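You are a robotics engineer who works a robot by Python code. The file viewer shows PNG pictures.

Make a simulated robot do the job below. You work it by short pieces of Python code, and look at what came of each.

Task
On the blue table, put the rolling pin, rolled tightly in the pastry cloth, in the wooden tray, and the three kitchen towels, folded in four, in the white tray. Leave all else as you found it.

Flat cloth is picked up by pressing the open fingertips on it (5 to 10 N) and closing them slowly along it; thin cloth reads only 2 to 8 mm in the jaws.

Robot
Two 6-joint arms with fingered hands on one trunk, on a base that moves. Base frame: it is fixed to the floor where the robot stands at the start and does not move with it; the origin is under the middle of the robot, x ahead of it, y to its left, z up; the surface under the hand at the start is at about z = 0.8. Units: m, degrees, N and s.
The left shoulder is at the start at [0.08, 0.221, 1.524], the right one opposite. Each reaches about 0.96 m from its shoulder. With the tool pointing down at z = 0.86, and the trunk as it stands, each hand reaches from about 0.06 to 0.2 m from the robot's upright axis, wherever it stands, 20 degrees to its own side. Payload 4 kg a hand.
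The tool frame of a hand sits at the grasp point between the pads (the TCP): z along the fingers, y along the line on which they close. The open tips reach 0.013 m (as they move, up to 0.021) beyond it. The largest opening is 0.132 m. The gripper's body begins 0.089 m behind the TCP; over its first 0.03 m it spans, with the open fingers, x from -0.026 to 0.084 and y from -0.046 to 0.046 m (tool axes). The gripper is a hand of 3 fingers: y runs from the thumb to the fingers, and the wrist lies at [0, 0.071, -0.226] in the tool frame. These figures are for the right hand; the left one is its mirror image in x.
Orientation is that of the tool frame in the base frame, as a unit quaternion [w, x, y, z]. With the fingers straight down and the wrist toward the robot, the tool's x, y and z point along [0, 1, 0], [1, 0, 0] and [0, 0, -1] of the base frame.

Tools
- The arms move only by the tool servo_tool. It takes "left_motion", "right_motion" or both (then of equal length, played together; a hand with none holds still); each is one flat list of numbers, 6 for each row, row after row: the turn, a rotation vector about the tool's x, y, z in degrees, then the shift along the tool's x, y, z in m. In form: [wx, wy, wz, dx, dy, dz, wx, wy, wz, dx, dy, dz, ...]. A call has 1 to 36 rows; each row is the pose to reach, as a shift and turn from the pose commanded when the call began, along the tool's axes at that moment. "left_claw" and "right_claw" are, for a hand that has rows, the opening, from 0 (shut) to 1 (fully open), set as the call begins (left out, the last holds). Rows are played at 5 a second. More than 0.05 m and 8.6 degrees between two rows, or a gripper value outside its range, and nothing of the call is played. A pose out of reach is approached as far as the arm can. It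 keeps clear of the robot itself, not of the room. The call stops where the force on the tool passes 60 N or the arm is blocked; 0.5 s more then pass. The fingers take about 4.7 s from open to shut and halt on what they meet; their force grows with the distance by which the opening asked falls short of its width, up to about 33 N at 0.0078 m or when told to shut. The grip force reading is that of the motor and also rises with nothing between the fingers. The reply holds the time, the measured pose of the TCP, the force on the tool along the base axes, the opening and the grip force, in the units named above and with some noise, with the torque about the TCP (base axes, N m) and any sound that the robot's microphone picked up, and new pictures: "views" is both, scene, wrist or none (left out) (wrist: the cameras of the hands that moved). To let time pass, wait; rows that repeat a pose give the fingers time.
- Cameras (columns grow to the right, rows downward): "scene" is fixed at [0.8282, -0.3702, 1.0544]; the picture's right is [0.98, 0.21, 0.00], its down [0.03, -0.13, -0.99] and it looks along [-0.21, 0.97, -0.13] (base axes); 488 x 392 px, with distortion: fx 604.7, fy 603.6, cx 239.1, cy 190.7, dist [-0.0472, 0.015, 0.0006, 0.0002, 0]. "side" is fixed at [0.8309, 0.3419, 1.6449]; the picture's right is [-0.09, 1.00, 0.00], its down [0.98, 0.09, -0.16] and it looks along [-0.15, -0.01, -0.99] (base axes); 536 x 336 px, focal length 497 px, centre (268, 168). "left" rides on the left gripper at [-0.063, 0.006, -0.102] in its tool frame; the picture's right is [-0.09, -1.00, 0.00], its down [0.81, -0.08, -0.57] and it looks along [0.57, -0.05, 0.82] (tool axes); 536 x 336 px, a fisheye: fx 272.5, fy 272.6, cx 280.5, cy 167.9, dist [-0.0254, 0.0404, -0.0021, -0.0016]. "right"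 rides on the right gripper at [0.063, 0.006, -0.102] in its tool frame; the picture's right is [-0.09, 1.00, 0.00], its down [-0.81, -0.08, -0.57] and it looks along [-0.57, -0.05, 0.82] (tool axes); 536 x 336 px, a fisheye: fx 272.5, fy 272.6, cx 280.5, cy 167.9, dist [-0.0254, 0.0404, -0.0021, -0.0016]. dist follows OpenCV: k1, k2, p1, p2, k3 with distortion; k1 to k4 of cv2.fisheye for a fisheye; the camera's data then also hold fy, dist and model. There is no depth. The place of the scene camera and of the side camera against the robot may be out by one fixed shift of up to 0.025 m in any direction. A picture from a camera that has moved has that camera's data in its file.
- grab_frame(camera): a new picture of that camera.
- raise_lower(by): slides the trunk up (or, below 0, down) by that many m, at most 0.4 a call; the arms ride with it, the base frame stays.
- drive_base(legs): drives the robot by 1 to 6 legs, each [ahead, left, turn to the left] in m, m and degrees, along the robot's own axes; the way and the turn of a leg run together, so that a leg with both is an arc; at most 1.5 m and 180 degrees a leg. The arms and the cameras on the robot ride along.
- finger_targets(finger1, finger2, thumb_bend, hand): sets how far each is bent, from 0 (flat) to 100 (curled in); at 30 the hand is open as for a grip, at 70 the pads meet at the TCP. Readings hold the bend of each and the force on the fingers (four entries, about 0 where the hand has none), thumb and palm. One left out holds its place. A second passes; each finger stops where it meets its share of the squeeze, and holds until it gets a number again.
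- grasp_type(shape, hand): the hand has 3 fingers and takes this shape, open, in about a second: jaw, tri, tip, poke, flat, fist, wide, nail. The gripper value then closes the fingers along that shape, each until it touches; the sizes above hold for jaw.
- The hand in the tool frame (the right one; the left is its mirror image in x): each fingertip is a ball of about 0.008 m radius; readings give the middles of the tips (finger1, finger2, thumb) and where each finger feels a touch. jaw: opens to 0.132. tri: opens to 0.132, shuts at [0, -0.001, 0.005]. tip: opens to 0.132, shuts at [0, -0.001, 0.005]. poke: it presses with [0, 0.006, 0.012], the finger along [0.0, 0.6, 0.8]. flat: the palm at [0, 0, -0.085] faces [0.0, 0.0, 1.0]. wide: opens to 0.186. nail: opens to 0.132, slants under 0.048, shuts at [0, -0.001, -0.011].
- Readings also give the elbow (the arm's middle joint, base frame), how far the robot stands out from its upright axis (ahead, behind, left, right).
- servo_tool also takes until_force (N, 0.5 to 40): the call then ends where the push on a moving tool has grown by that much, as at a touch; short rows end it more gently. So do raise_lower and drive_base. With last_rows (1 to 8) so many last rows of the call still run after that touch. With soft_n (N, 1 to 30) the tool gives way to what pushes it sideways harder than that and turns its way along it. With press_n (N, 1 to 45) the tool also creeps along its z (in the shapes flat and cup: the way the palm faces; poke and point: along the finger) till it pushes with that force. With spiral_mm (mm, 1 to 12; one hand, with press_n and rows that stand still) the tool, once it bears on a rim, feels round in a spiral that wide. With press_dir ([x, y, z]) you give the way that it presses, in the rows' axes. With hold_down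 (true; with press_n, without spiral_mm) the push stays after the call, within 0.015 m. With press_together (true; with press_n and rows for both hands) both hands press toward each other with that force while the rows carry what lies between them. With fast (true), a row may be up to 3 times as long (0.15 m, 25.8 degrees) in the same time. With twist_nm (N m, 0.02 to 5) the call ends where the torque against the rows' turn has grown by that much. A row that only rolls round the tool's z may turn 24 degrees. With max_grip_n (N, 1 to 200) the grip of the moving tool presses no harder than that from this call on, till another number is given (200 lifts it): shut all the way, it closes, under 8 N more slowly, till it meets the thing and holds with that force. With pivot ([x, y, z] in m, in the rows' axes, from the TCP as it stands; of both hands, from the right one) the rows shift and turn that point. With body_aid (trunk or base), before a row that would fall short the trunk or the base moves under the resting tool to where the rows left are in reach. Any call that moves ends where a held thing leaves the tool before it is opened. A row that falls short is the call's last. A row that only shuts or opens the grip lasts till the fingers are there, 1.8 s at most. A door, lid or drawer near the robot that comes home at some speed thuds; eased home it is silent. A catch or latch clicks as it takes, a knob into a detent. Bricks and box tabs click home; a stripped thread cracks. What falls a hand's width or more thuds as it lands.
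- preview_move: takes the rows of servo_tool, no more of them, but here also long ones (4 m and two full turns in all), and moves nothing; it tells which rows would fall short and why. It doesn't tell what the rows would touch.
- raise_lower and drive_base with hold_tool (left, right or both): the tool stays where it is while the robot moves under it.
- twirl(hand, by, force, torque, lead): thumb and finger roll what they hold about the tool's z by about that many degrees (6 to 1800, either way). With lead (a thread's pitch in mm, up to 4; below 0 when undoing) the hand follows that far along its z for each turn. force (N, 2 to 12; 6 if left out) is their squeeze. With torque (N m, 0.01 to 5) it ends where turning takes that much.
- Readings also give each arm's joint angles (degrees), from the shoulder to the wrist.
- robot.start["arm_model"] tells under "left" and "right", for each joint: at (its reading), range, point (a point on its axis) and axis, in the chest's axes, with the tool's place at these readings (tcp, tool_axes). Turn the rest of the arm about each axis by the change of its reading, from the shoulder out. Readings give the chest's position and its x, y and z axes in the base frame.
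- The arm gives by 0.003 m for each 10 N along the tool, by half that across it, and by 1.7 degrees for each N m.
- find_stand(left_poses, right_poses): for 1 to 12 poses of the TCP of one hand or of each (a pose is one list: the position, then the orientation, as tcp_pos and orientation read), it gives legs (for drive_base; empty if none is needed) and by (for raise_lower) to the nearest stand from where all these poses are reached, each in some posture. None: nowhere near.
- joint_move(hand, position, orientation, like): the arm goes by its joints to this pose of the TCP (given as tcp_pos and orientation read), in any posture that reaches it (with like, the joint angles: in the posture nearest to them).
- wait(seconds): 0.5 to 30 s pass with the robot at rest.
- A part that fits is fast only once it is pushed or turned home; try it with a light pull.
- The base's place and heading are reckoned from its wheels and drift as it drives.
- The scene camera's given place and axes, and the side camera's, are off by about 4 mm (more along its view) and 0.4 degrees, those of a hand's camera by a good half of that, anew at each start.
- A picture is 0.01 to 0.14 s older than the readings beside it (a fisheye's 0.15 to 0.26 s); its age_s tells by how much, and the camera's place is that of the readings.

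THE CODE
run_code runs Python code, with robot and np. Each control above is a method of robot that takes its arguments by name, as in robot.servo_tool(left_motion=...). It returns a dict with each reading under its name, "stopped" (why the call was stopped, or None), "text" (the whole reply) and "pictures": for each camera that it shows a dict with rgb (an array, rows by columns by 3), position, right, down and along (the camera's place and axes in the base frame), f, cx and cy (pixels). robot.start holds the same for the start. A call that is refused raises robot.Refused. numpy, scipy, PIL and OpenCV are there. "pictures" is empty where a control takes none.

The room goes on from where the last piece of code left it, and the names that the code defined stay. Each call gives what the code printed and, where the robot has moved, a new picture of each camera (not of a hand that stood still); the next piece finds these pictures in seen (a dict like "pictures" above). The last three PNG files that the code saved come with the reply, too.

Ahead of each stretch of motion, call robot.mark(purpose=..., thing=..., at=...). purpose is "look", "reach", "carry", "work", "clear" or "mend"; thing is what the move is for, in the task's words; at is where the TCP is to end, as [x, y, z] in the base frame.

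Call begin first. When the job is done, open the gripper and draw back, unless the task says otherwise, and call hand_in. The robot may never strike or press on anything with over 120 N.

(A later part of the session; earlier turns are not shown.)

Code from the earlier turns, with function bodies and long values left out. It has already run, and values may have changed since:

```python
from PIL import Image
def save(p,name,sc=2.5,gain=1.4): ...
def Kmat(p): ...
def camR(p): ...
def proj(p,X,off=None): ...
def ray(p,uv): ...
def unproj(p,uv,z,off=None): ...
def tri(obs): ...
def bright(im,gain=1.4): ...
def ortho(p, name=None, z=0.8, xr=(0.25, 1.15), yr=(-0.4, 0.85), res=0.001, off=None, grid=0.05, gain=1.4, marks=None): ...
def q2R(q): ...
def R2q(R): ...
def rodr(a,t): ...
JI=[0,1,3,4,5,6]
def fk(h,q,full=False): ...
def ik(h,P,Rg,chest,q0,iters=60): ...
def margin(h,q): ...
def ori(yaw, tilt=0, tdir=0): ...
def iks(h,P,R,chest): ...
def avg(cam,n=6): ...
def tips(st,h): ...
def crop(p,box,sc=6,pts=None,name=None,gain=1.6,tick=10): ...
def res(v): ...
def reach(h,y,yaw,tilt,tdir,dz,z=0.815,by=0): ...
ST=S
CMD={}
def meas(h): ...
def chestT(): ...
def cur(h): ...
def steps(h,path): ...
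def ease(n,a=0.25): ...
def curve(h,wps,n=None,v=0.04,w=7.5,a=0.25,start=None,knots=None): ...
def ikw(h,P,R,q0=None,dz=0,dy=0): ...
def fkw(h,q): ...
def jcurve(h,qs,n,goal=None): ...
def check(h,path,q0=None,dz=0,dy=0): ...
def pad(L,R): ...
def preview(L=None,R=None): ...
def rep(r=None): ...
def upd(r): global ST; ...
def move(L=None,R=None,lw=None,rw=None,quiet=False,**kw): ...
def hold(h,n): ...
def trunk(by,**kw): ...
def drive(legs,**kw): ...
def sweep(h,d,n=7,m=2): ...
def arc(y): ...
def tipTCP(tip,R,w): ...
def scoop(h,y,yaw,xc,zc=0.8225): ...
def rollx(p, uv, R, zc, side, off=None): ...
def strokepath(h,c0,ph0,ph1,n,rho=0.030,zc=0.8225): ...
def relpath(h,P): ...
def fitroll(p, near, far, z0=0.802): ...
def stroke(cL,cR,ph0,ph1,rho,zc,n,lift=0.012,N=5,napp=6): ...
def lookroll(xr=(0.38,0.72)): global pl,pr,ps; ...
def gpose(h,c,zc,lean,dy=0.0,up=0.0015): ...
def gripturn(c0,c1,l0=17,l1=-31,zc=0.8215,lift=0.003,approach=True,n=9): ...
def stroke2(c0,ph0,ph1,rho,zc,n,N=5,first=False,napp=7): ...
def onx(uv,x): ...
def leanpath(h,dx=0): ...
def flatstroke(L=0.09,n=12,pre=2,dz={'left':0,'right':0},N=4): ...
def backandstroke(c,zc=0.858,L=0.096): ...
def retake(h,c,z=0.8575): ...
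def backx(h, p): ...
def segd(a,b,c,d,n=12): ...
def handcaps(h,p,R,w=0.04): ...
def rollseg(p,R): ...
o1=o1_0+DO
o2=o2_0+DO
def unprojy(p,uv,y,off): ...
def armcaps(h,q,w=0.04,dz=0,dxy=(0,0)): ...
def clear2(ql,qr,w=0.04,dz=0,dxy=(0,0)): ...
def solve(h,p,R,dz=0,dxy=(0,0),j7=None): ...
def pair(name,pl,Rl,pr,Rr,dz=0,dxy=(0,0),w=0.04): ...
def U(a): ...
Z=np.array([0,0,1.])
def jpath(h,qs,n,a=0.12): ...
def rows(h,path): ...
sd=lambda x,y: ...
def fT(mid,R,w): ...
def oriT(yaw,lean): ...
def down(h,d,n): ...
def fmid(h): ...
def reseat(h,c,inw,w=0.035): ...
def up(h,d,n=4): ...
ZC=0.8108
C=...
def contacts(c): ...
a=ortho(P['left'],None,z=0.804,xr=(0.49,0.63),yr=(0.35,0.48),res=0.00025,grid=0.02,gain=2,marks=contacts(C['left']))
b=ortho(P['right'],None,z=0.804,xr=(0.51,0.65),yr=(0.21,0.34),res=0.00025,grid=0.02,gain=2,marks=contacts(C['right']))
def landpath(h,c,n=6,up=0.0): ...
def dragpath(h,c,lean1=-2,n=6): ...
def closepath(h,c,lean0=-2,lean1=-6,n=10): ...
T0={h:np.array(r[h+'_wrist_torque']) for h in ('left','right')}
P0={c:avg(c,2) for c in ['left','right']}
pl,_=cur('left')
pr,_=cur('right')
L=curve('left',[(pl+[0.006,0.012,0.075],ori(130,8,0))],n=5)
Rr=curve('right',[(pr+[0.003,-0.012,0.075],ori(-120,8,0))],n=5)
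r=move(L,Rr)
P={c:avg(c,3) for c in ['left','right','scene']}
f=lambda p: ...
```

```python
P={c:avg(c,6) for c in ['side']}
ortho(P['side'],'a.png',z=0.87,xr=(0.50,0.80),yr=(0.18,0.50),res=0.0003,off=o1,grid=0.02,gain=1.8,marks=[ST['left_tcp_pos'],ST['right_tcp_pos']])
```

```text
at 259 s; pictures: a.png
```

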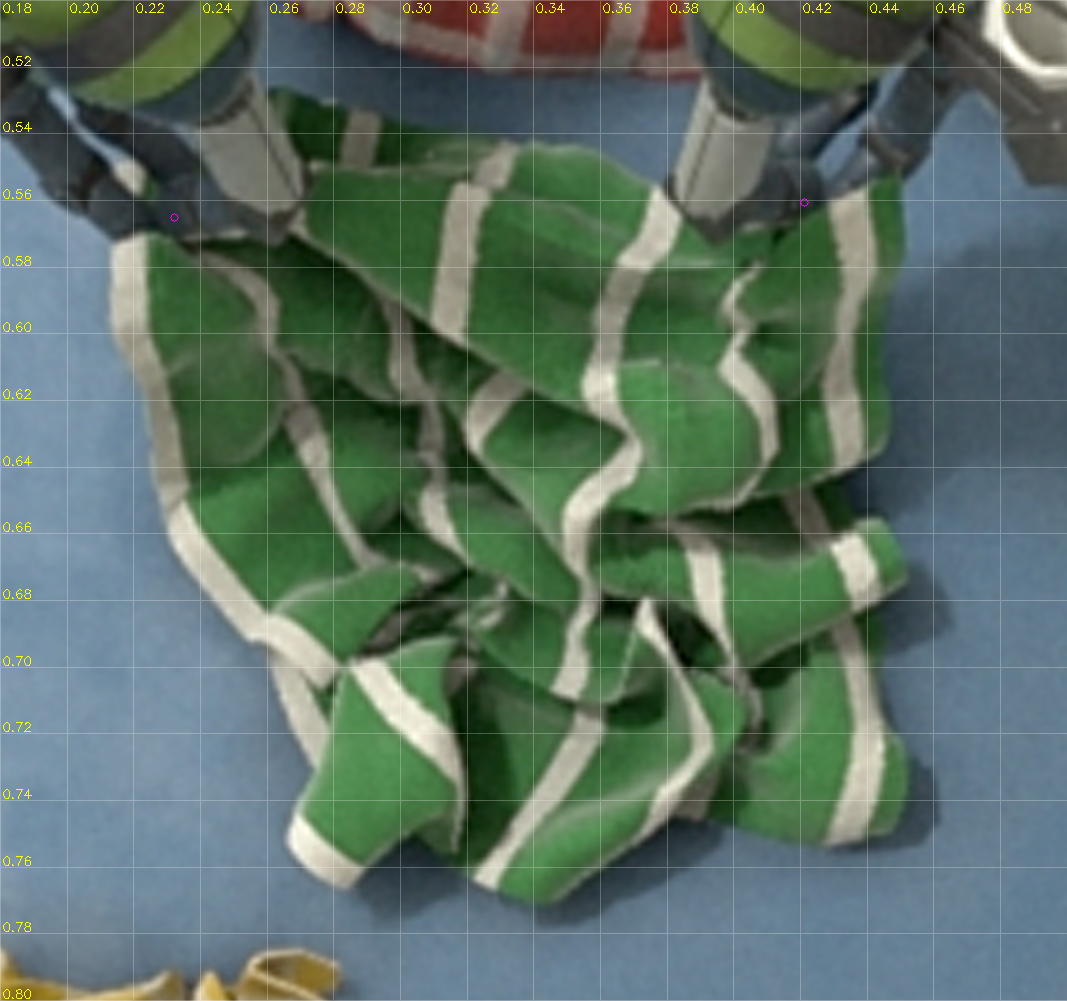

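```python
for t in (15,25,35):
    pair('hang%d'%t,(0.60,0.43,1.14),ori(130,t,0),(0.60,0.225,1.14),ori(-125,t,0),w=0)
L=curve('left',[((0.585,0.426,1.01),ori(130,17,0)),((0.60,0.430,1.14),ori(130,26,0))],n=11); Rr=curve('right',[((0.587,0.228,1.01),ori(-123,17,0)),((0.60,0.225,1.14),ori(-125,26,0))],n=11)
print(check('left',L),check('right',Rr))
robot.mark(purpose='work',thing='green kitchen towel',at=[0.6,0.43,1.14])
r=move(L,Rr)
P={c:avg(c,4) for c in ['left','right','scene','side']}
save(P['scene'],'a.png',2,1.8); crop(P['side'],(120,0,400,220),4,name='b.png',gain=1.8,tick=20)
Image.fromarray(np.hstack([bright(P['left']['rgb'],2),bright(P['right']['rgb'],2)])).resize((1608,504)).save('c.png')
```

```text
hang15     L e0.000 m  5 [  -3   36  121   29 -110  151] | R e0.000 m  7 [ -13   38  118   24 -108  151] | clr 0.109 ymax 0.569
hang25     L e0.000 m 13 [  -4   31  128   27 -102  146] | R e0.000 m 14 [ -14   32  125   21 -101  146] | clr 0.109 ymax 0.569
hang35     L e0.000 m 14 [ -4  24 133  26 -93 141] | R e0.000 m 17 [-16  26 130  18 -92 141] | clr 0.109 ymax 0.569
err 0.0001 margin 14 q [-4, 30, 0, 128, 27, -101, 146] err 0.0001 margin 15 q [-14, 32, 0, 125, 20, -100, 146]
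t 261.7 stopped: None chest [0.004, 0.289, 1.324]
  left [0.6003, 0.4289, 1.1381] F [1.2, -3.5, -0.2] w 0.0 grip 33.3 q [-4, 30, 0, 129, 27, -102, 146]
  right [0.6, 0.2268, 1.1359] F [0.3, 4.6, -0.1] w 0.0 grip 32.8 q [-15, 31, 0, 126, 20, -101, 146]
at 264 s; pictures: scene, right, left, side, a.png, b.png, c.png
```

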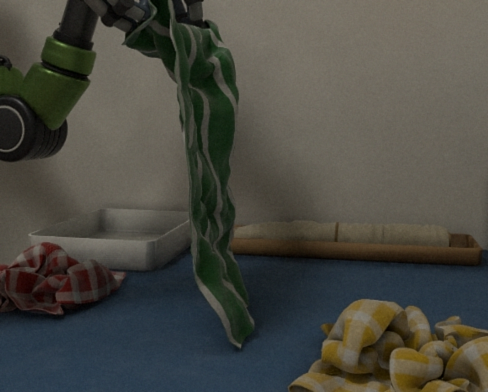

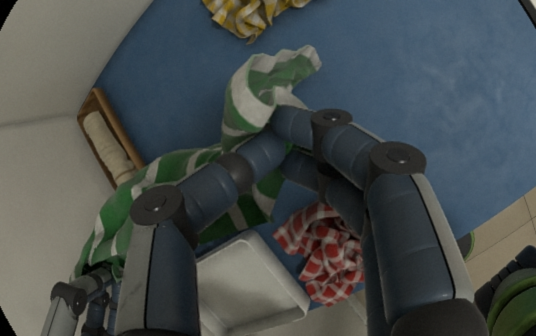

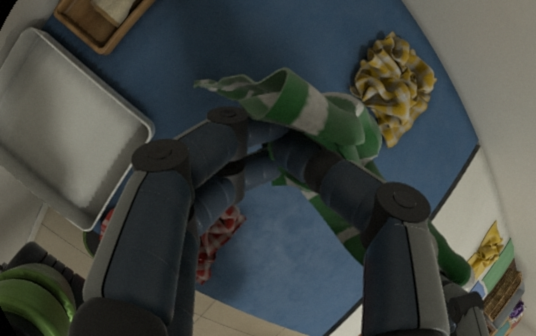

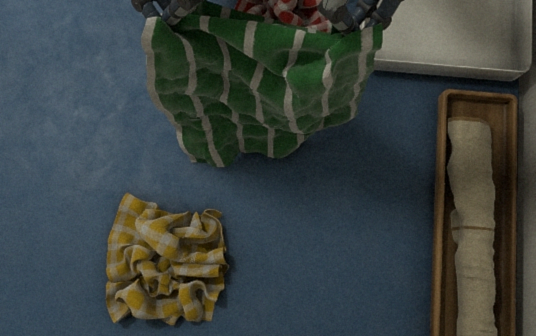

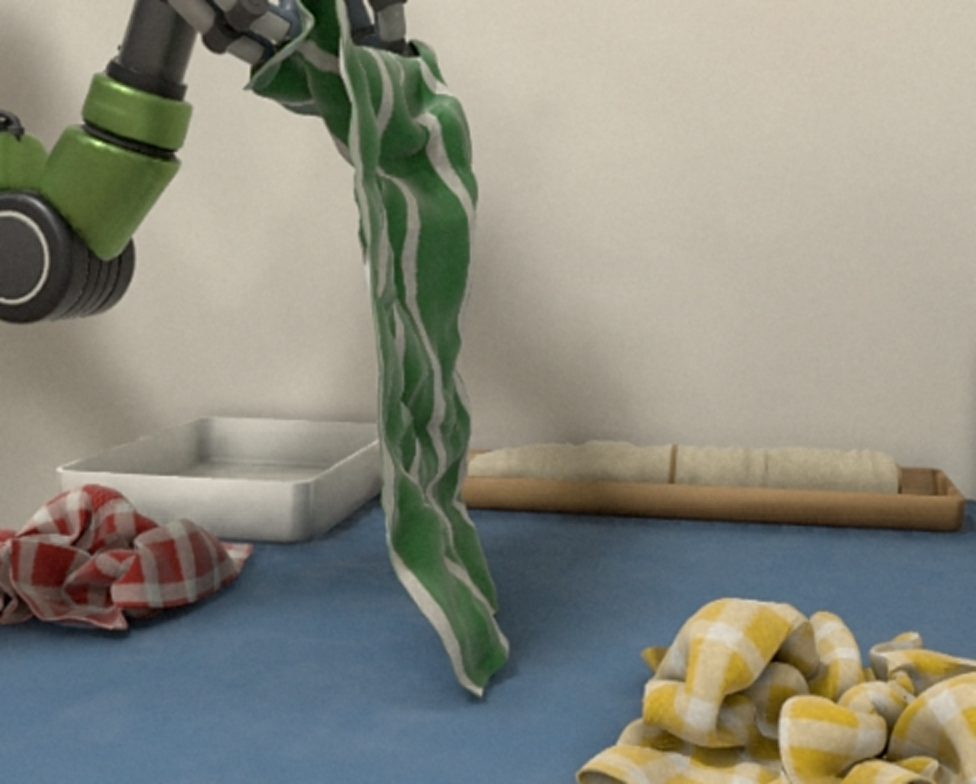

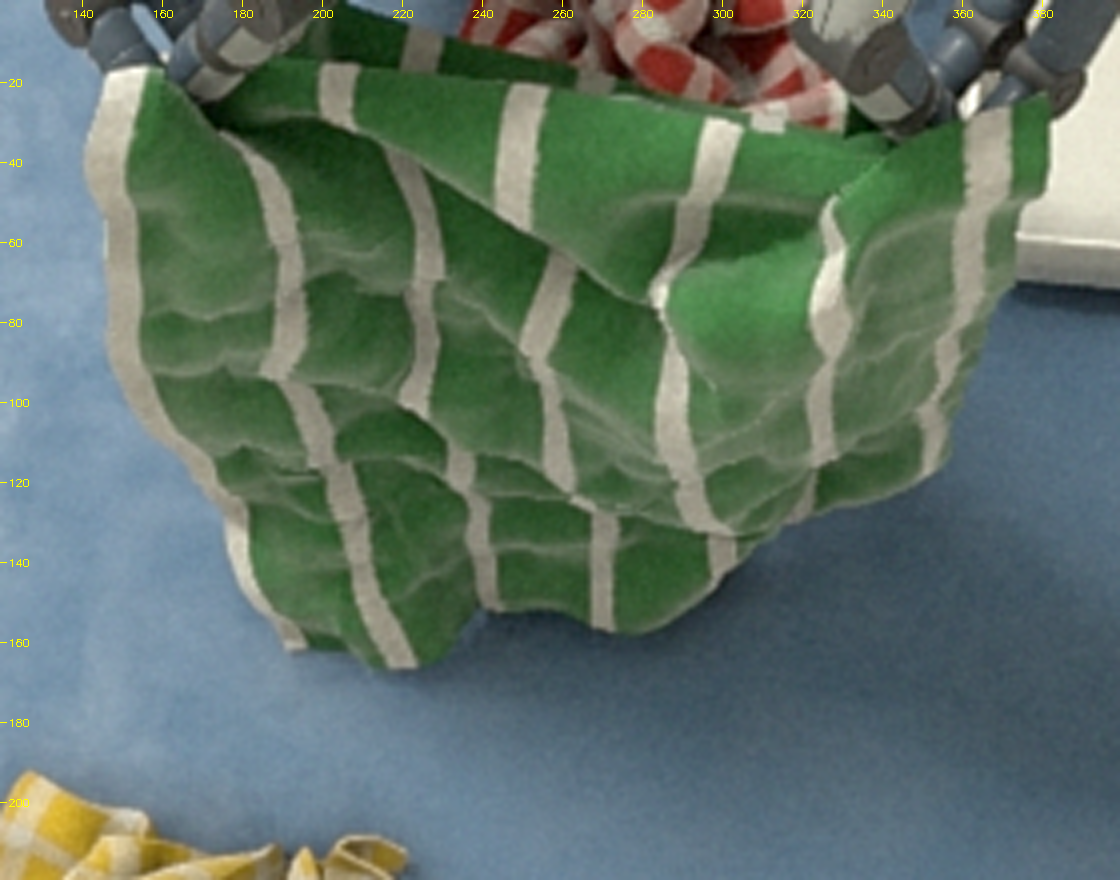

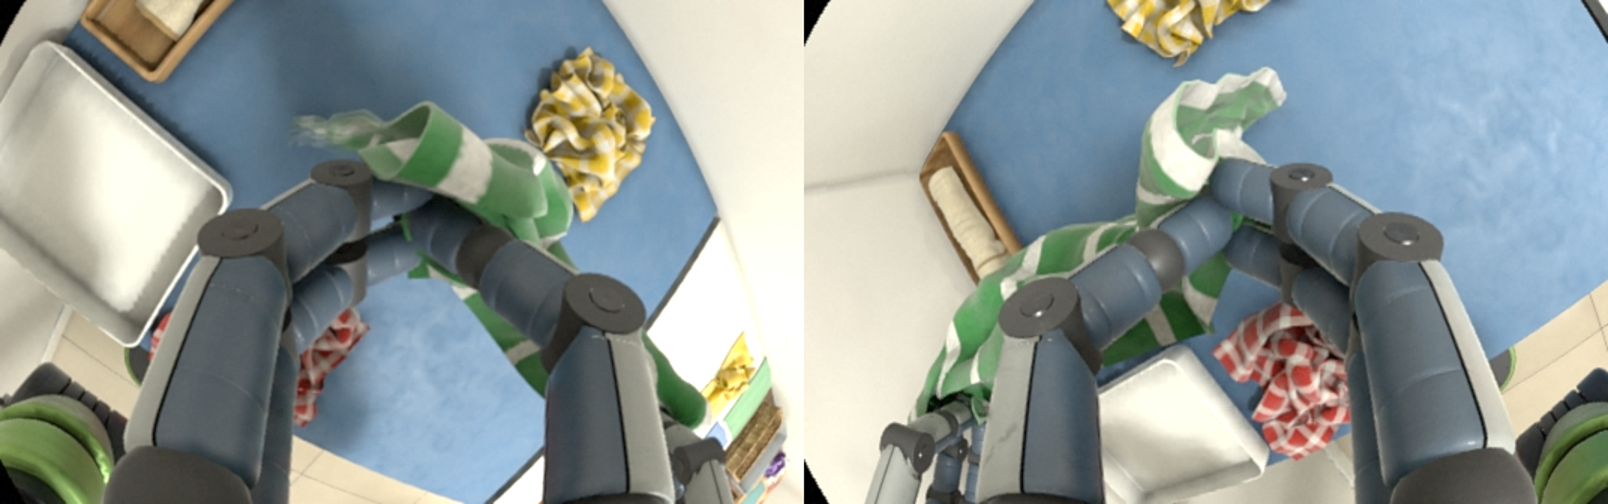

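```python
for x,t in ((0.52,25),(0.52,32),(0.50,30),(0.50,38)):
    pair('hang%d'%t,(x,0.43,1.175),ori(130,t,0),(x,0.229,1.175),ori(-125,t,0),w=0)
print(unproj(P['side'],[(193,161),(219,166),(241,152),(270,157),(299,143),(352,116)],0.805,o1).round(3), unproj(P['scene'],(240,348),0.803,o2))
```

```text
hang25     L e0.004 m  0 [  -5   32  142   29 -115  154] | R e0.000 m  1 [ -19   33  138   18 -114  152] | clr 0.105 ymax 0.569
hang32     L e0.000 m  1 [  -5   27  146   27 -109  150] | R e0.000 m  5 [ -20   29  142   15 -108  148] | clr 0.105 ymax 0.569
hang30     L e0.008 m  0 [  -5   28  147   27 -113  152] | R e0.000 m  3 [ -21   29  144   15 -112  150] | clr 0.104 ymax 0.569
hang38     L e0.038 m  0 [  -6   21  147   25 -105  147] | R e0.010 m  0 [ -23   23  147   11 -104  145] | clr 0.101 ymax 0.569
[[0.704 0.219 0.805]
 [0.708 0.263 0.805]
 [0.681 0.298 0.805]
 [0.685 0.348 0.805]
 [0.657 0.395 0.805]
 [0.601 0.481 0.805]] [[0.7041573  0.21851673 0.803     ]]
at 264 s; pictures: none, as the robot has not moved
```

```python
for dz in (0.0,0.05,0.1,0.15):
  for x,t in ((0.52,22),(0.49,22),(0.49,30)):
    pair('dz%.2f x%.2f t%d'%(dz,x,t),(x,0.46,1.17),ori(130,t,0),(x,0.26,1.17),ori(-125,t,0),w=0,dz=dz)
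for dz in (0,0.1):
    pair('mid',(0.70,0.46,0.98),ori(130,15,0),(0.70,0.26,0.98),ori(-125,15,0),w=0,dz=dz)
    pair('end',(0.56,0.46,0.82),ori(130,0,0),(0.56,0.26,0.82),ori(-120,0,0),w=0,dz=dz)
    for h,y in (('left',90),('left',-90),('right',-90)):
        for p,t,td in (((0.65,0.37,0.815),0,0),((0.41,0.53,1.0),0,0),((0.41,0.53,1.0),15,45),((0.41,0.68,0.84),15,90)):
            q,e=solve(h,p,ori(y,t,td),dz); print(dz,h,y,p,t,'e%.3f m%.0f'%(e,margin(h,q)),np.round(q[JI]))
```

```text
dz0.00 x0.52 t22 L e0.017 m  0 [   1   32  140   35 -115  155] | R e0.000 m  1 [ -23   34  135   15 -114  154] | clr 0.104 ymax 0.573
dz0.00 x0.49 t22 L e0.037 m  0 [   1   31  146   36 -115  158] | R e0.016 m  0 [ -25   33  140   14 -115  156] | clr 0.105 ymax 0.574
dz0.00 x0.49 t30 L e0.021 m  0 [   1   26  147   34 -114  152] | R e0.000 m  3 [ -27   28  144    9 -111  151] | clr 0.105 ymax 0.573
dz0.05 x0.52 t22 L e0.000 m  5 [   1   23  141   33 -110  149] | R e0.000 m  9 [ -23   26  135   14 -106  152] | clr 0.104 ymax 0.572
dz0.05 x0.49 t22 L e0.000 m  1 [   1   21  146   33 -113  151] | R e0.000 m  6 [ -25   24  140   13 -109  154] | clr 0.104 ymax 0.572
dz0.05 x0.49 t30 L e0.021 m  0 [   1   15  147   32 -105  146] | R e0.000 m  3 [ -27   19  144    9 -101  149] | clr 0.105 ymax 0.572
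dz0.10 x0.52 t22 L e0.000 m  7 [   1   15  140   31 -102  144] | R e0.000 m 13 [-23  18 134  14 -98 150] | clr 0.104 ymax 0.571
dz0.10 x0.49 t22 L e0.000 m  2 [   1   12  145   31 -104  145] | R e0.000 m  8 [ -25   15  139   12 -100  152] | clr 0.104 ymax 0.571
dz0.10 x0.49 t30 L e0.009 m  0 [  1   5 147  31 -95 140] | R e0.000 m  5 [-27  10 142   8 -91 148] | clr 0.104 ymax 0.570
dz0.15 x0.52 t22 L e0.000 m 10 [  1   7 137  30 -94 139] | R e0.000 m 15 [-23  11 132  14 -89 148] | clr 0.104 ymax 0.570
dz0.15 x0.49 t22 L e0.000 m  5 [  1   3 142  30 -95 140] | R e0.000 m 10 [-25   8 137  12 -90 149] | clr 0.104 ymax 0.570
dz0.15 x0.49 t30 L e0.000 m  2 [  1  -3 145  31 -85 134] | R e0.000 m  8 [-27   2 139   9 -81 146] | clr 0.104 ymax 0.569
mid        L e0.000 m 31 [  1  30  96  30 -84 133] | R e0.000 m 32 [-14  33  91  22 -79 140] | clr 0.104 ymax 0.571
end        L e0.000 m 31 [  1  10 101  30 -84 133] | R e0.000 m 34 [-16  14  95  27 -79 138] | clr 0.104 ymax 0.570
0 left 90 (0.65, 0.37, 0.815) 0 e0.000 m23 [ -7.  32.  67.  40. -92. 101.]
0 left 90 (0.41, 0.53, 1.0) 0 e0.139 m0 [  17.   15.  133.   68. -115.  130.]
0 left 90 (0.41, 0.53, 1.0) 15 e0.130 m0 [  11.    9.  143.   49. -115.  116.]
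0 left 90 (0.41, 0.68, 0.84) 15 e0.074 m0 [  29.    3.  115.   28. -115.   76.]
0 left -90 (0.65, 0.37, 0.815) 0 e0.000 m9 [ -20.   39.   55.  -39. -106.  -77.]
0 left -90 (0.41, 0.53, 1.0) 0 e0.118 m0 [ -10.   13.  135.  -63. -115. -132.]
0 left -90 (0.41, 0.53, 1.0) 15 e0.056 m0 [ -18.    5.  138.  -70. -115. -121.]
0 left -90 (0.41, 0.68, 0.84) 15 e0.000 m18 [   8.   -5.  117.  -55.  -97. -112.]
0 right -90 (0.65, 0.37, 0.815) 0 e0.000 m37 [-22.  41.  52.  37. -78. 109.]
0 right -90 (0.41, 0.53, 1.0) 0 e0.000 m17 [-50.  32.  99.  25. -98. 151.]
0 right -90 (0.41, 0.53, 1.0) 15 e0.000 m27 [-50.  23. 111.  23. -87. 145.]
0 right -90 (0.41, 0.68, 0.84) 15 e0.000 m36 [-56.  35.  62.  35. -53. 136.]
mid        L e0.000 m 44 [  0  24  88  32 -71 126] | R e0.000 m 38 [-14  27  82  24 -66 134] | clr 0.104 ymax 0.571
end        L e0.000 m 46 [  1   8  86  32 -69 125] | R e0.000 m 42 [-16  13  80  29 -65 130] | clr 0.104 ymax 0.570
0.1 left 90 (0.65, 0.37, 0.815) 0 e0.000 m37 [ -7.  35.  45.  41. -78.  89.]
0.1 left 90 (0.41, 0.53, 1.0) 0 e0.073 m0 [  16.    2.  126.   51. -115.  107.]
0.1 left 90 (0.41, 0.53, 1.0) 15 e0.023 m0 [  10.   -6.  134.   36. -115.   97.]
0.1 left 90 (0.41, 0.68, 0.84) 15 e0.000 m3 [  29.   -1.  101.   24. -112.   68.]
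0.1 left -90 (0.65, 0.37, 0.815) 0 e0.000 m18 [-20.  48.  20. -37. -86. -61.]
0.1 left -90 (0.41, 0.53, 1.0) 0 e0.046 m0 [  -9.    0.  127.  -49. -115. -111.]
0.1 left -90 (0.41, 0.53, 1.0) 15 e0.003 m0 [ -17.   -6.  130.  -59. -115. -100.]
0.1 left -90 (0.41, 0.68, 0.84) 15 e0.000 m28 [  8.  -7. 102. -54. -87. -99.]
0.1 right -90 (0.65, 0.37, 0.815) 0 e0.004 m5 [-22.  54.   7.  47. -55.  87.]
0.1 right -90 (0.41, 0.53, 1.0) 0 e0.000 m27 [-50.  25.  93.  25. -86. 145.]
0.1 right -90 (0.41, 0.53, 1.0) 15 e0.000 m33 [-50.  16. 103.  24. -73. 139.]
0.1 right -90 (0.41, 0.68, 0.84) 15 e0.000 m36 [-56.  39.  38.  49. -38. 117.]
at 264 s; pictures: none, as the robot has not moved
```

```python
robot.mark(purpose='work',thing='green kitchen towel',at=[0.51,0.43,1.18])
r=trunk(0.05)
L=curve('left',[((0.505,0.429,1.172),ori(130,20,0))],n=6); Rr=curve('right',[((0.505,0.228,1.172),ori(-125,20,0))],n=6)
print(check('left',L),check('right',Rr))
r=move(L,Rr)
P={c:avg(c,4) for c in ['left','right','scene','side']}
save(P['scene'],'a.png',2,1.8); crop(P['side'],(120,0,400,220),4,name='b.png',gain=1.8,tick=20)
Image.fromarray(np.hstack([bright(P['left']['rgb'],2),bright(P['right']['rgb'],2)])).resize((1608,504)).save('c.png')
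```

```text
t 265.4 stopped: None chest [0.005, 0.289, 1.373]
  left [0.6014, 0.4291, 1.1872] F [1.1, -4.1, -0.3] w 0.0 grip 33.1 q [-4, 30, 0, 129, 27, -102, 146]
  right [0.6003, 0.227, 1.1853] F [0.0, 4.4, 0.9] w 0.0 grip 32.8 q [-15, 31, 0, 126, 20, -101, 146]
err 0.0001 margin 2 q [-5, 24, 0, 142, 28, -113, 153] err 0.0001 margin 3 q [-18, 26, 0, 139, 19, -112, 153]
t 267.4 stopped: None chest [0.004, 0.289, 1.373]
  left [0.5045, 0.4295, 1.172] F [1.1, -3.4, 0.4] w 0.0 grip 33.0 q [-5, 24, 0, 143, 28, -114, 153]
  right [0.5055, 0.2275, 1.1726] F [0.4, 4.4, 0.6] w 0.0 grip 33.3 q [-18, 25, 0, 140, 19, -112, 153]
at 269 s; pictures: scene, right, left, side, a.png, b.png, c.png
```

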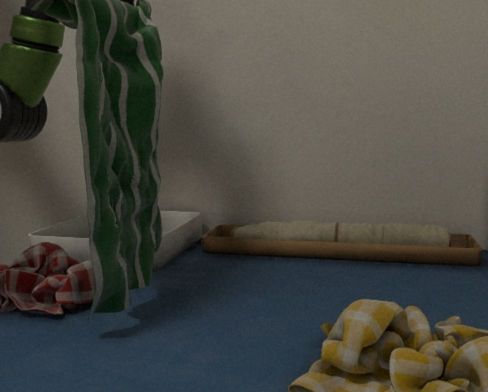

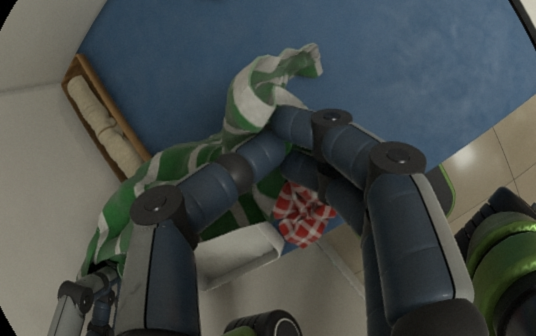

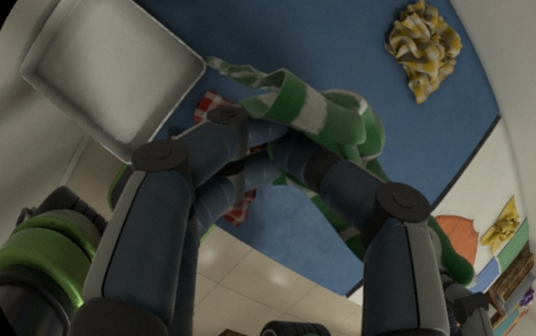

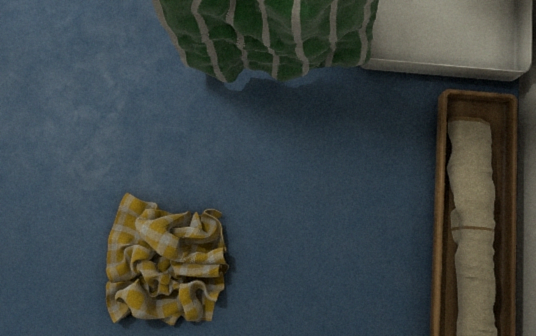

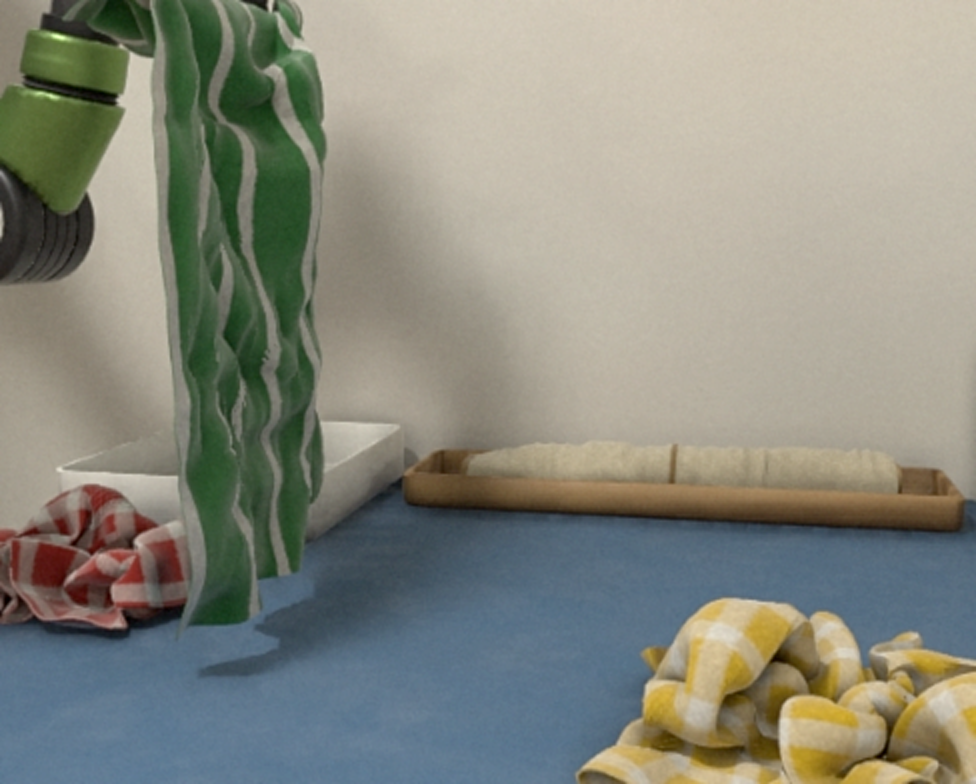

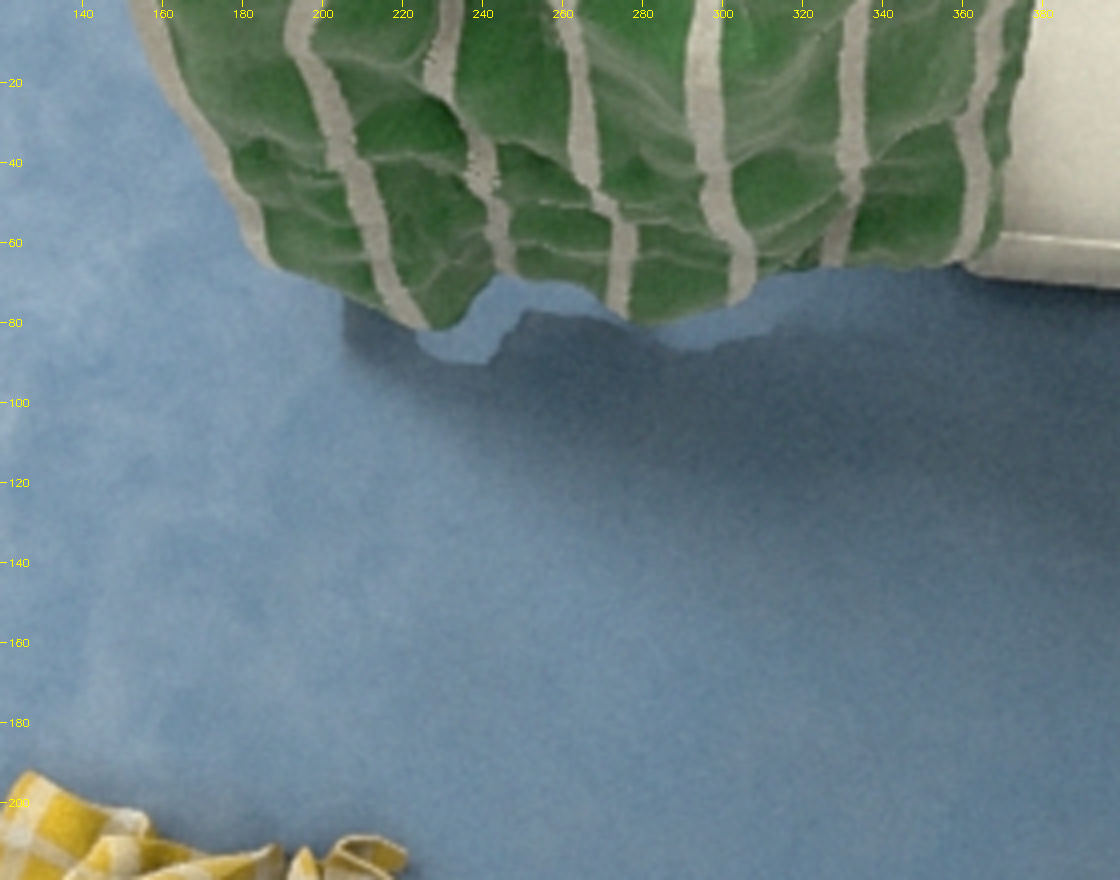

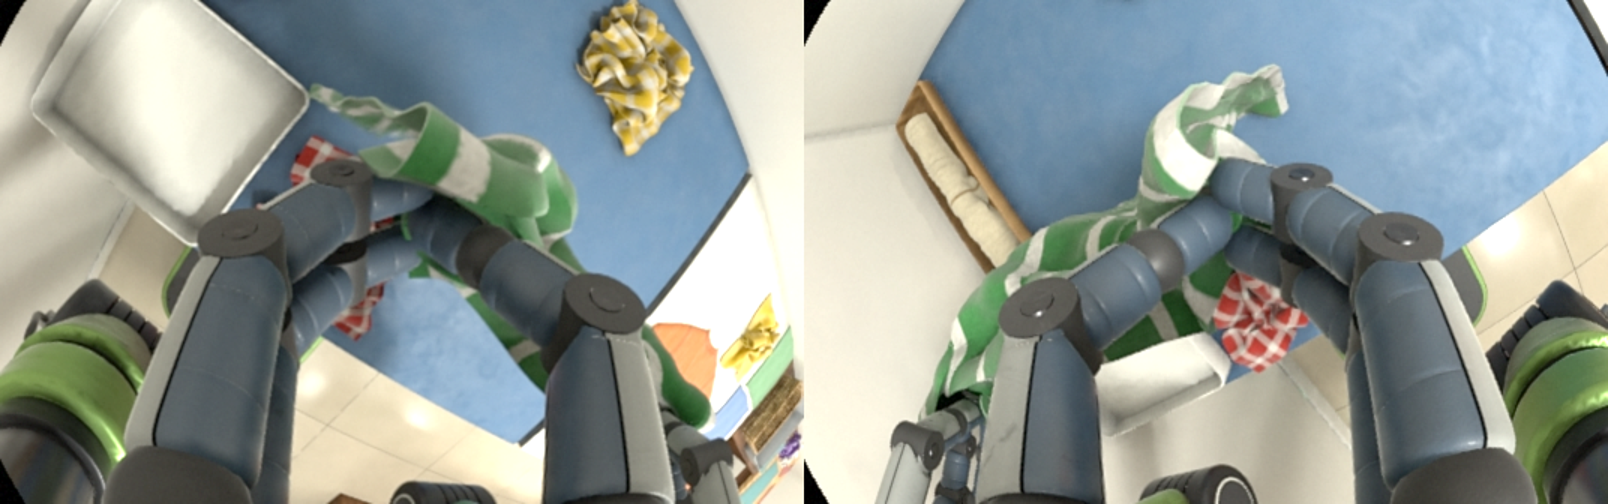

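```python
print('BR',tri([(P['scene'],(89,319),o2),(P['side'],(186,65),o1)]))
print('s1',tri([(P['scene'],(127,309),o2),(P['side'],(224,81),o1)]))
print('s3',tri([(P['scene'],(142,287),o2),(P['side'],(274,78),o1)]))
print('s4',tri([(P['scene'],(157,250),o2),(P['side'],(303,75),o1)]))
print('BL',tri([(P['left'],(207,62)),(P['side'],(365,64),o1)]))
crop(P['left'],(190,30,400,150),5,name='a.png',gain=2,tick=10); crop(P['right'],(200,30,350,150),6,name='b.png',gain=2,tick=10)
```

```text
BR (array([0.54903434, 0.19380591, 0.83144117]), [np.float64(0.003378818064657508), np.float64(0.003378818064657458)])
s1 (array([0.56559665, 0.25845487, 0.82116538]), [np.float64(0.0012117252704635993), np.float64(0.0012117252704635056)])
s3 (array([0.55182064, 0.34241921, 0.82095349]), [np.float64(0.0004900372431370516), np.float64(0.0004900372431369564)])
s4 (array([0.55546399, 0.38965827, 0.85794443]), [np.float64(0.0005836799307119341), np.float64(0.0005836799307120894)])
BL (array([0.5183352 , 0.49258221, 0.83590417]), [np.float64(2.019692583753334e-05), np.float64(2.0196925837396722e-05)])
at 269 s; pictures: a.png, b.png
```

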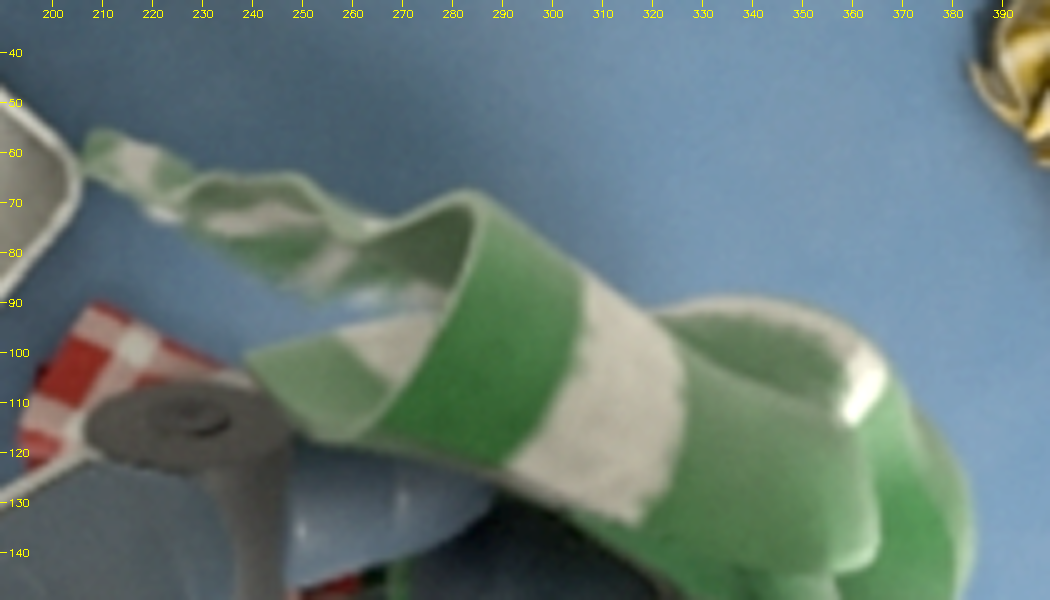

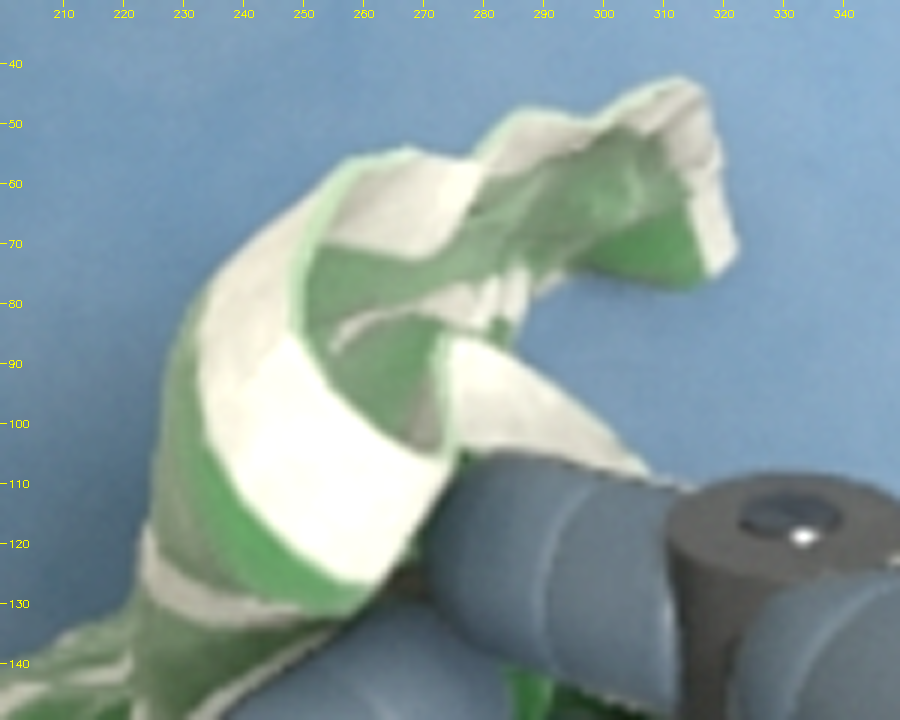

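```python
def two(wps,n,a=0.2,yl=0.426,yr=0.225,yaws=(130,-125)):
    L=curve('left',[((x,yl,z),ori(yaws[0],t,0)) for x,z,t in wps],n=n,a=a); R=curve('right',[((x,yr,z),ori(yaws[1],t,0)) for x,z,t in wps],n=n,a=a)
    return L,R
L,Rr=two([(0.528,1.150,20),(0.565,1.125,20),(0.63,1.062,18),(0.69,0.995,14)],14)
print(check('left',L),check('right',Rr))
robot.mark(purpose='work',thing='green kitchen towel',at=[0.69,0.426,0.995])
r=move(L,Rr)
P={c:avg(c,4) for c in ['left','right','scene','side']}
crop(P['scene'],(40,80,400,380),3,name='a.png',gain=2,tick=20); crop(P['side'],(120,0,400,260),4,name='b.png',gain=1.8,tick=20)
Image.fromarray(np.hstack([bright(P['left']['rgb'],2),bright(P['right']['rgb'],2)])).resize((1608,504)).save('c.png')
```

```text
err 0.0001 margin 3 q [-3, 27, 0, 95, 28, -79, 135] err 0.0001 margin 5 q [-11, 29, 0, 92, 25, -78, 136]
t 272.1 stopped: None chest [0.005, 0.289, 1.373]
  left [0.6902, 0.4263, 0.9966] F [0.9, -3.2, 0.7] w 0.0 grip 32.8 q [-3, 26, 0, 97, 28, -80, 135]
  right [0.6909, 0.2252, 0.9968] F [0.6, 3.6, 0.7] w 0.0 grip 33.2 q [-11, 28, 0, 94, 25, -78, 136]
at 272 s; pictures: scene, right, left, side, a.png, b.png, c.png
```

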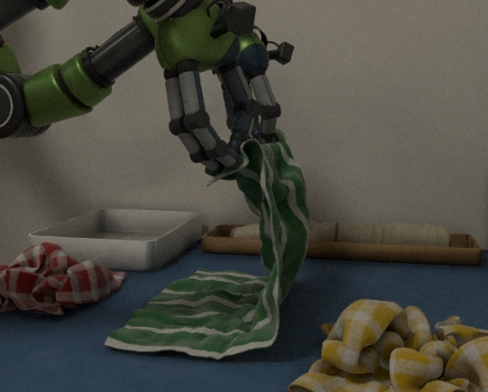

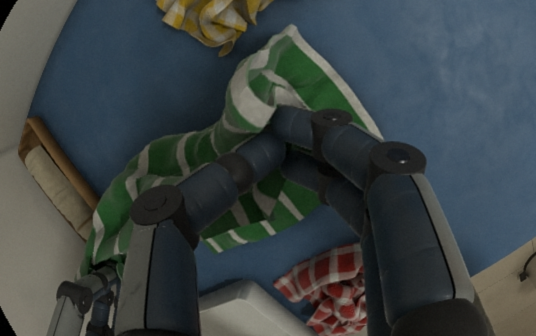

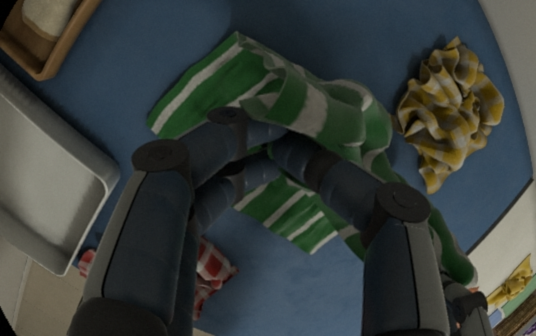

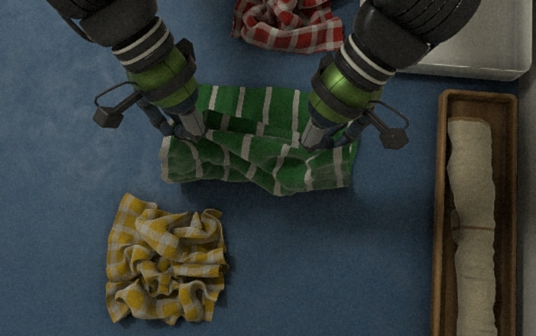

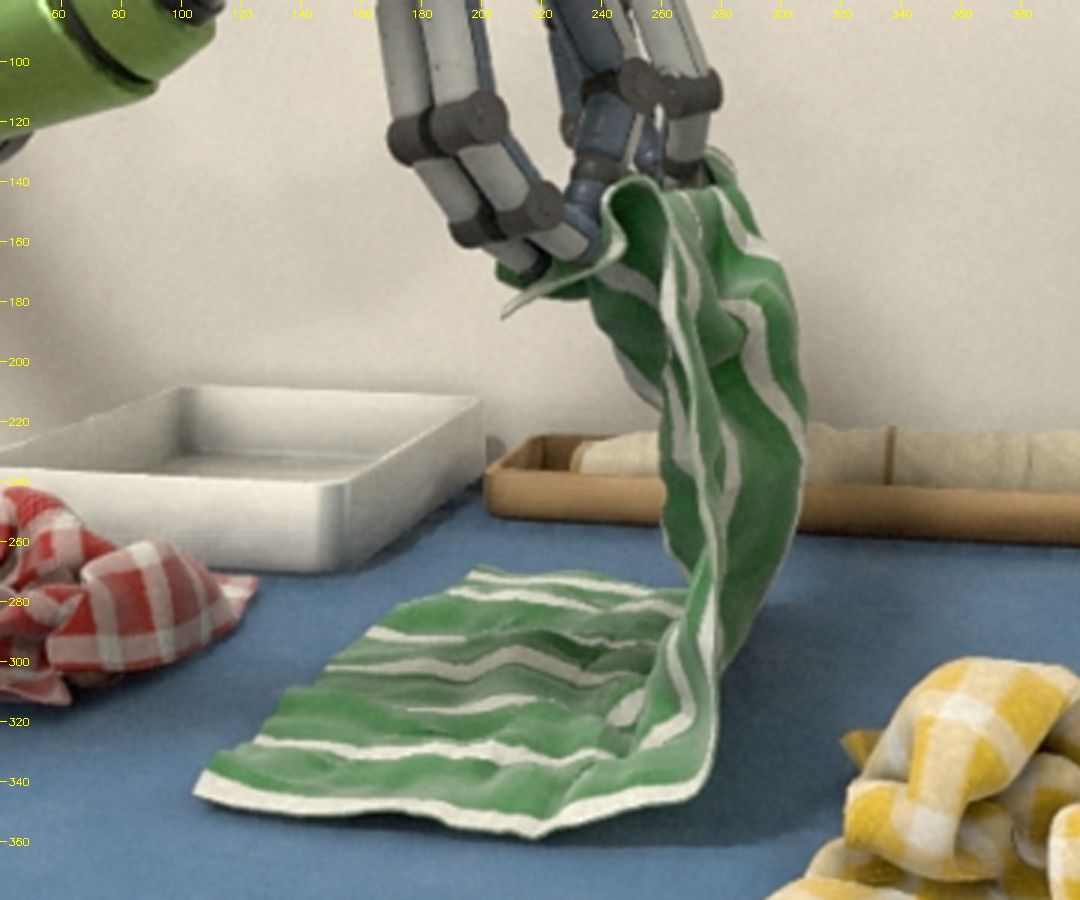

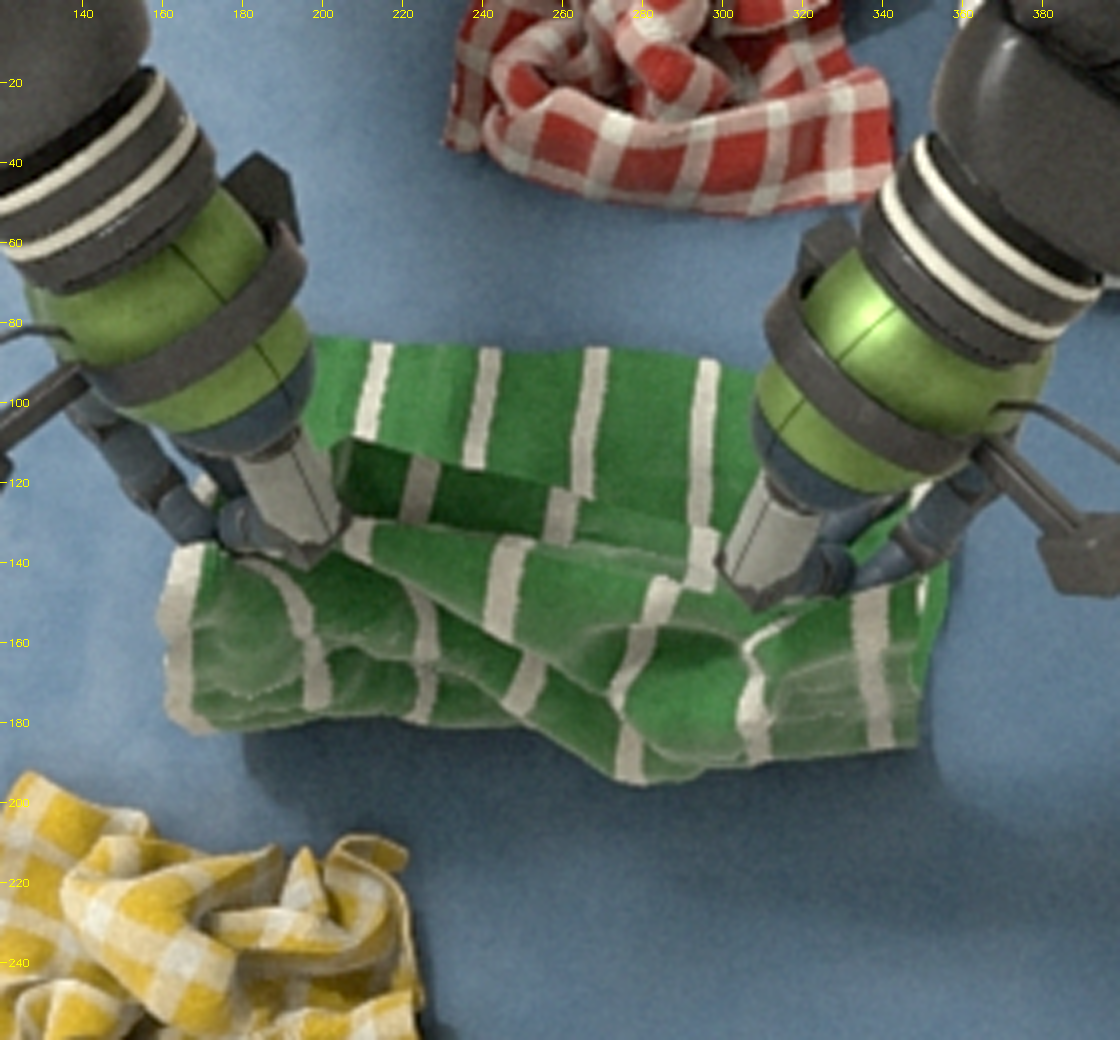

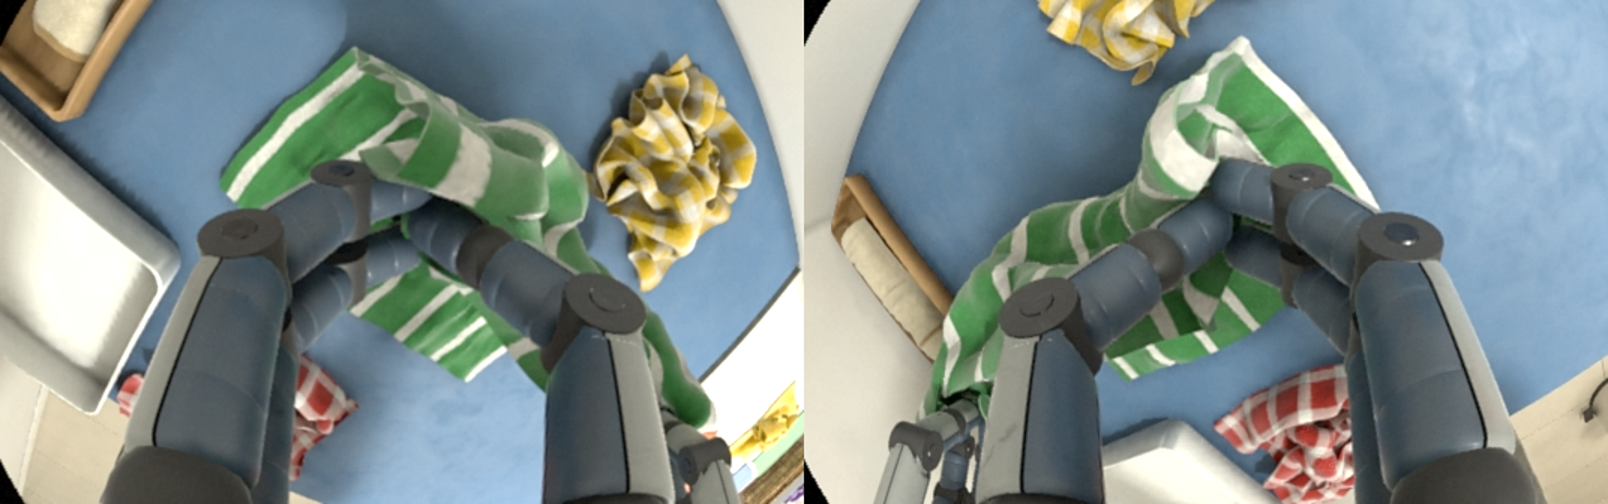

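```python
print('BR',unproj(P['scene'],(104,344),0.803,o2).round(3),unproj(P['left'],(311.5,254),0.803).round(3))
print('BL',unproj(P['left'],(147,122),0.803).round(3),unproj(P['right'],(218,253),0.803).round(3))
print('edge',unproj(P['side'],[(215,85),(242,86.5),(269,86),(297,89)],0.803,o1).round(3))
print('top edge',unproj(P['side'],[(208,109),(226,114),(261,121.5),(296,131)],0.985,o1).round(3))
print('TR tip',tri([(P['scene'],(207,186),o2),(P['side'],(170,119),o1)]))
print('fold R',tri([(P['scene'],(274,343),o2),(P['right'],(292,24))]))
print('fold L',unproj(P['left'],(236,31),0.81).round(3))
a=ortho(P['left'],None,z=0.803,xr=(0.50,0.80),yr=(0.14,0.54),res=0.0006,grid=0.05,gain=2)
b=ortho(P['right'],None,z=0.803,xr=(0.50,0.80),yr=(0.14,0.54),res=0.0006,grid=0.05,gain=2)
Image.fromarray(np.hstack([b,a])).save('a.png')
```

```text
BR [[0.566 0.199 0.803]] [[0.569 0.191 0.803]]
BL [[0.586 0.495 0.803]] [[0.582 0.49  0.803]]
edge [[0.567 0.241 0.803]
 [0.565 0.288 0.803]
 [0.56  0.335 0.803]
 [0.561 0.383 0.803]]
top edge [[0.66  0.261 0.985]
 [0.664 0.286 0.985]
 [0.67  0.333 0.985]
 [0.679 0.381 0.985]]
TR tip (array([0.67397479, 0.2078477 , 0.96840668]), [np.float64(6.0401762560459554e-05), np.float64(6.040176256062989e-05)])
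fold R (array([0.75144592, 0.18831863, 0.82539466]), [np.float64(0.008225624250338617), np.float64(0.008225624250338459)])
fold L [[0.728 0.483 0.81 ]]
at 272 s; pictures: a.png
```

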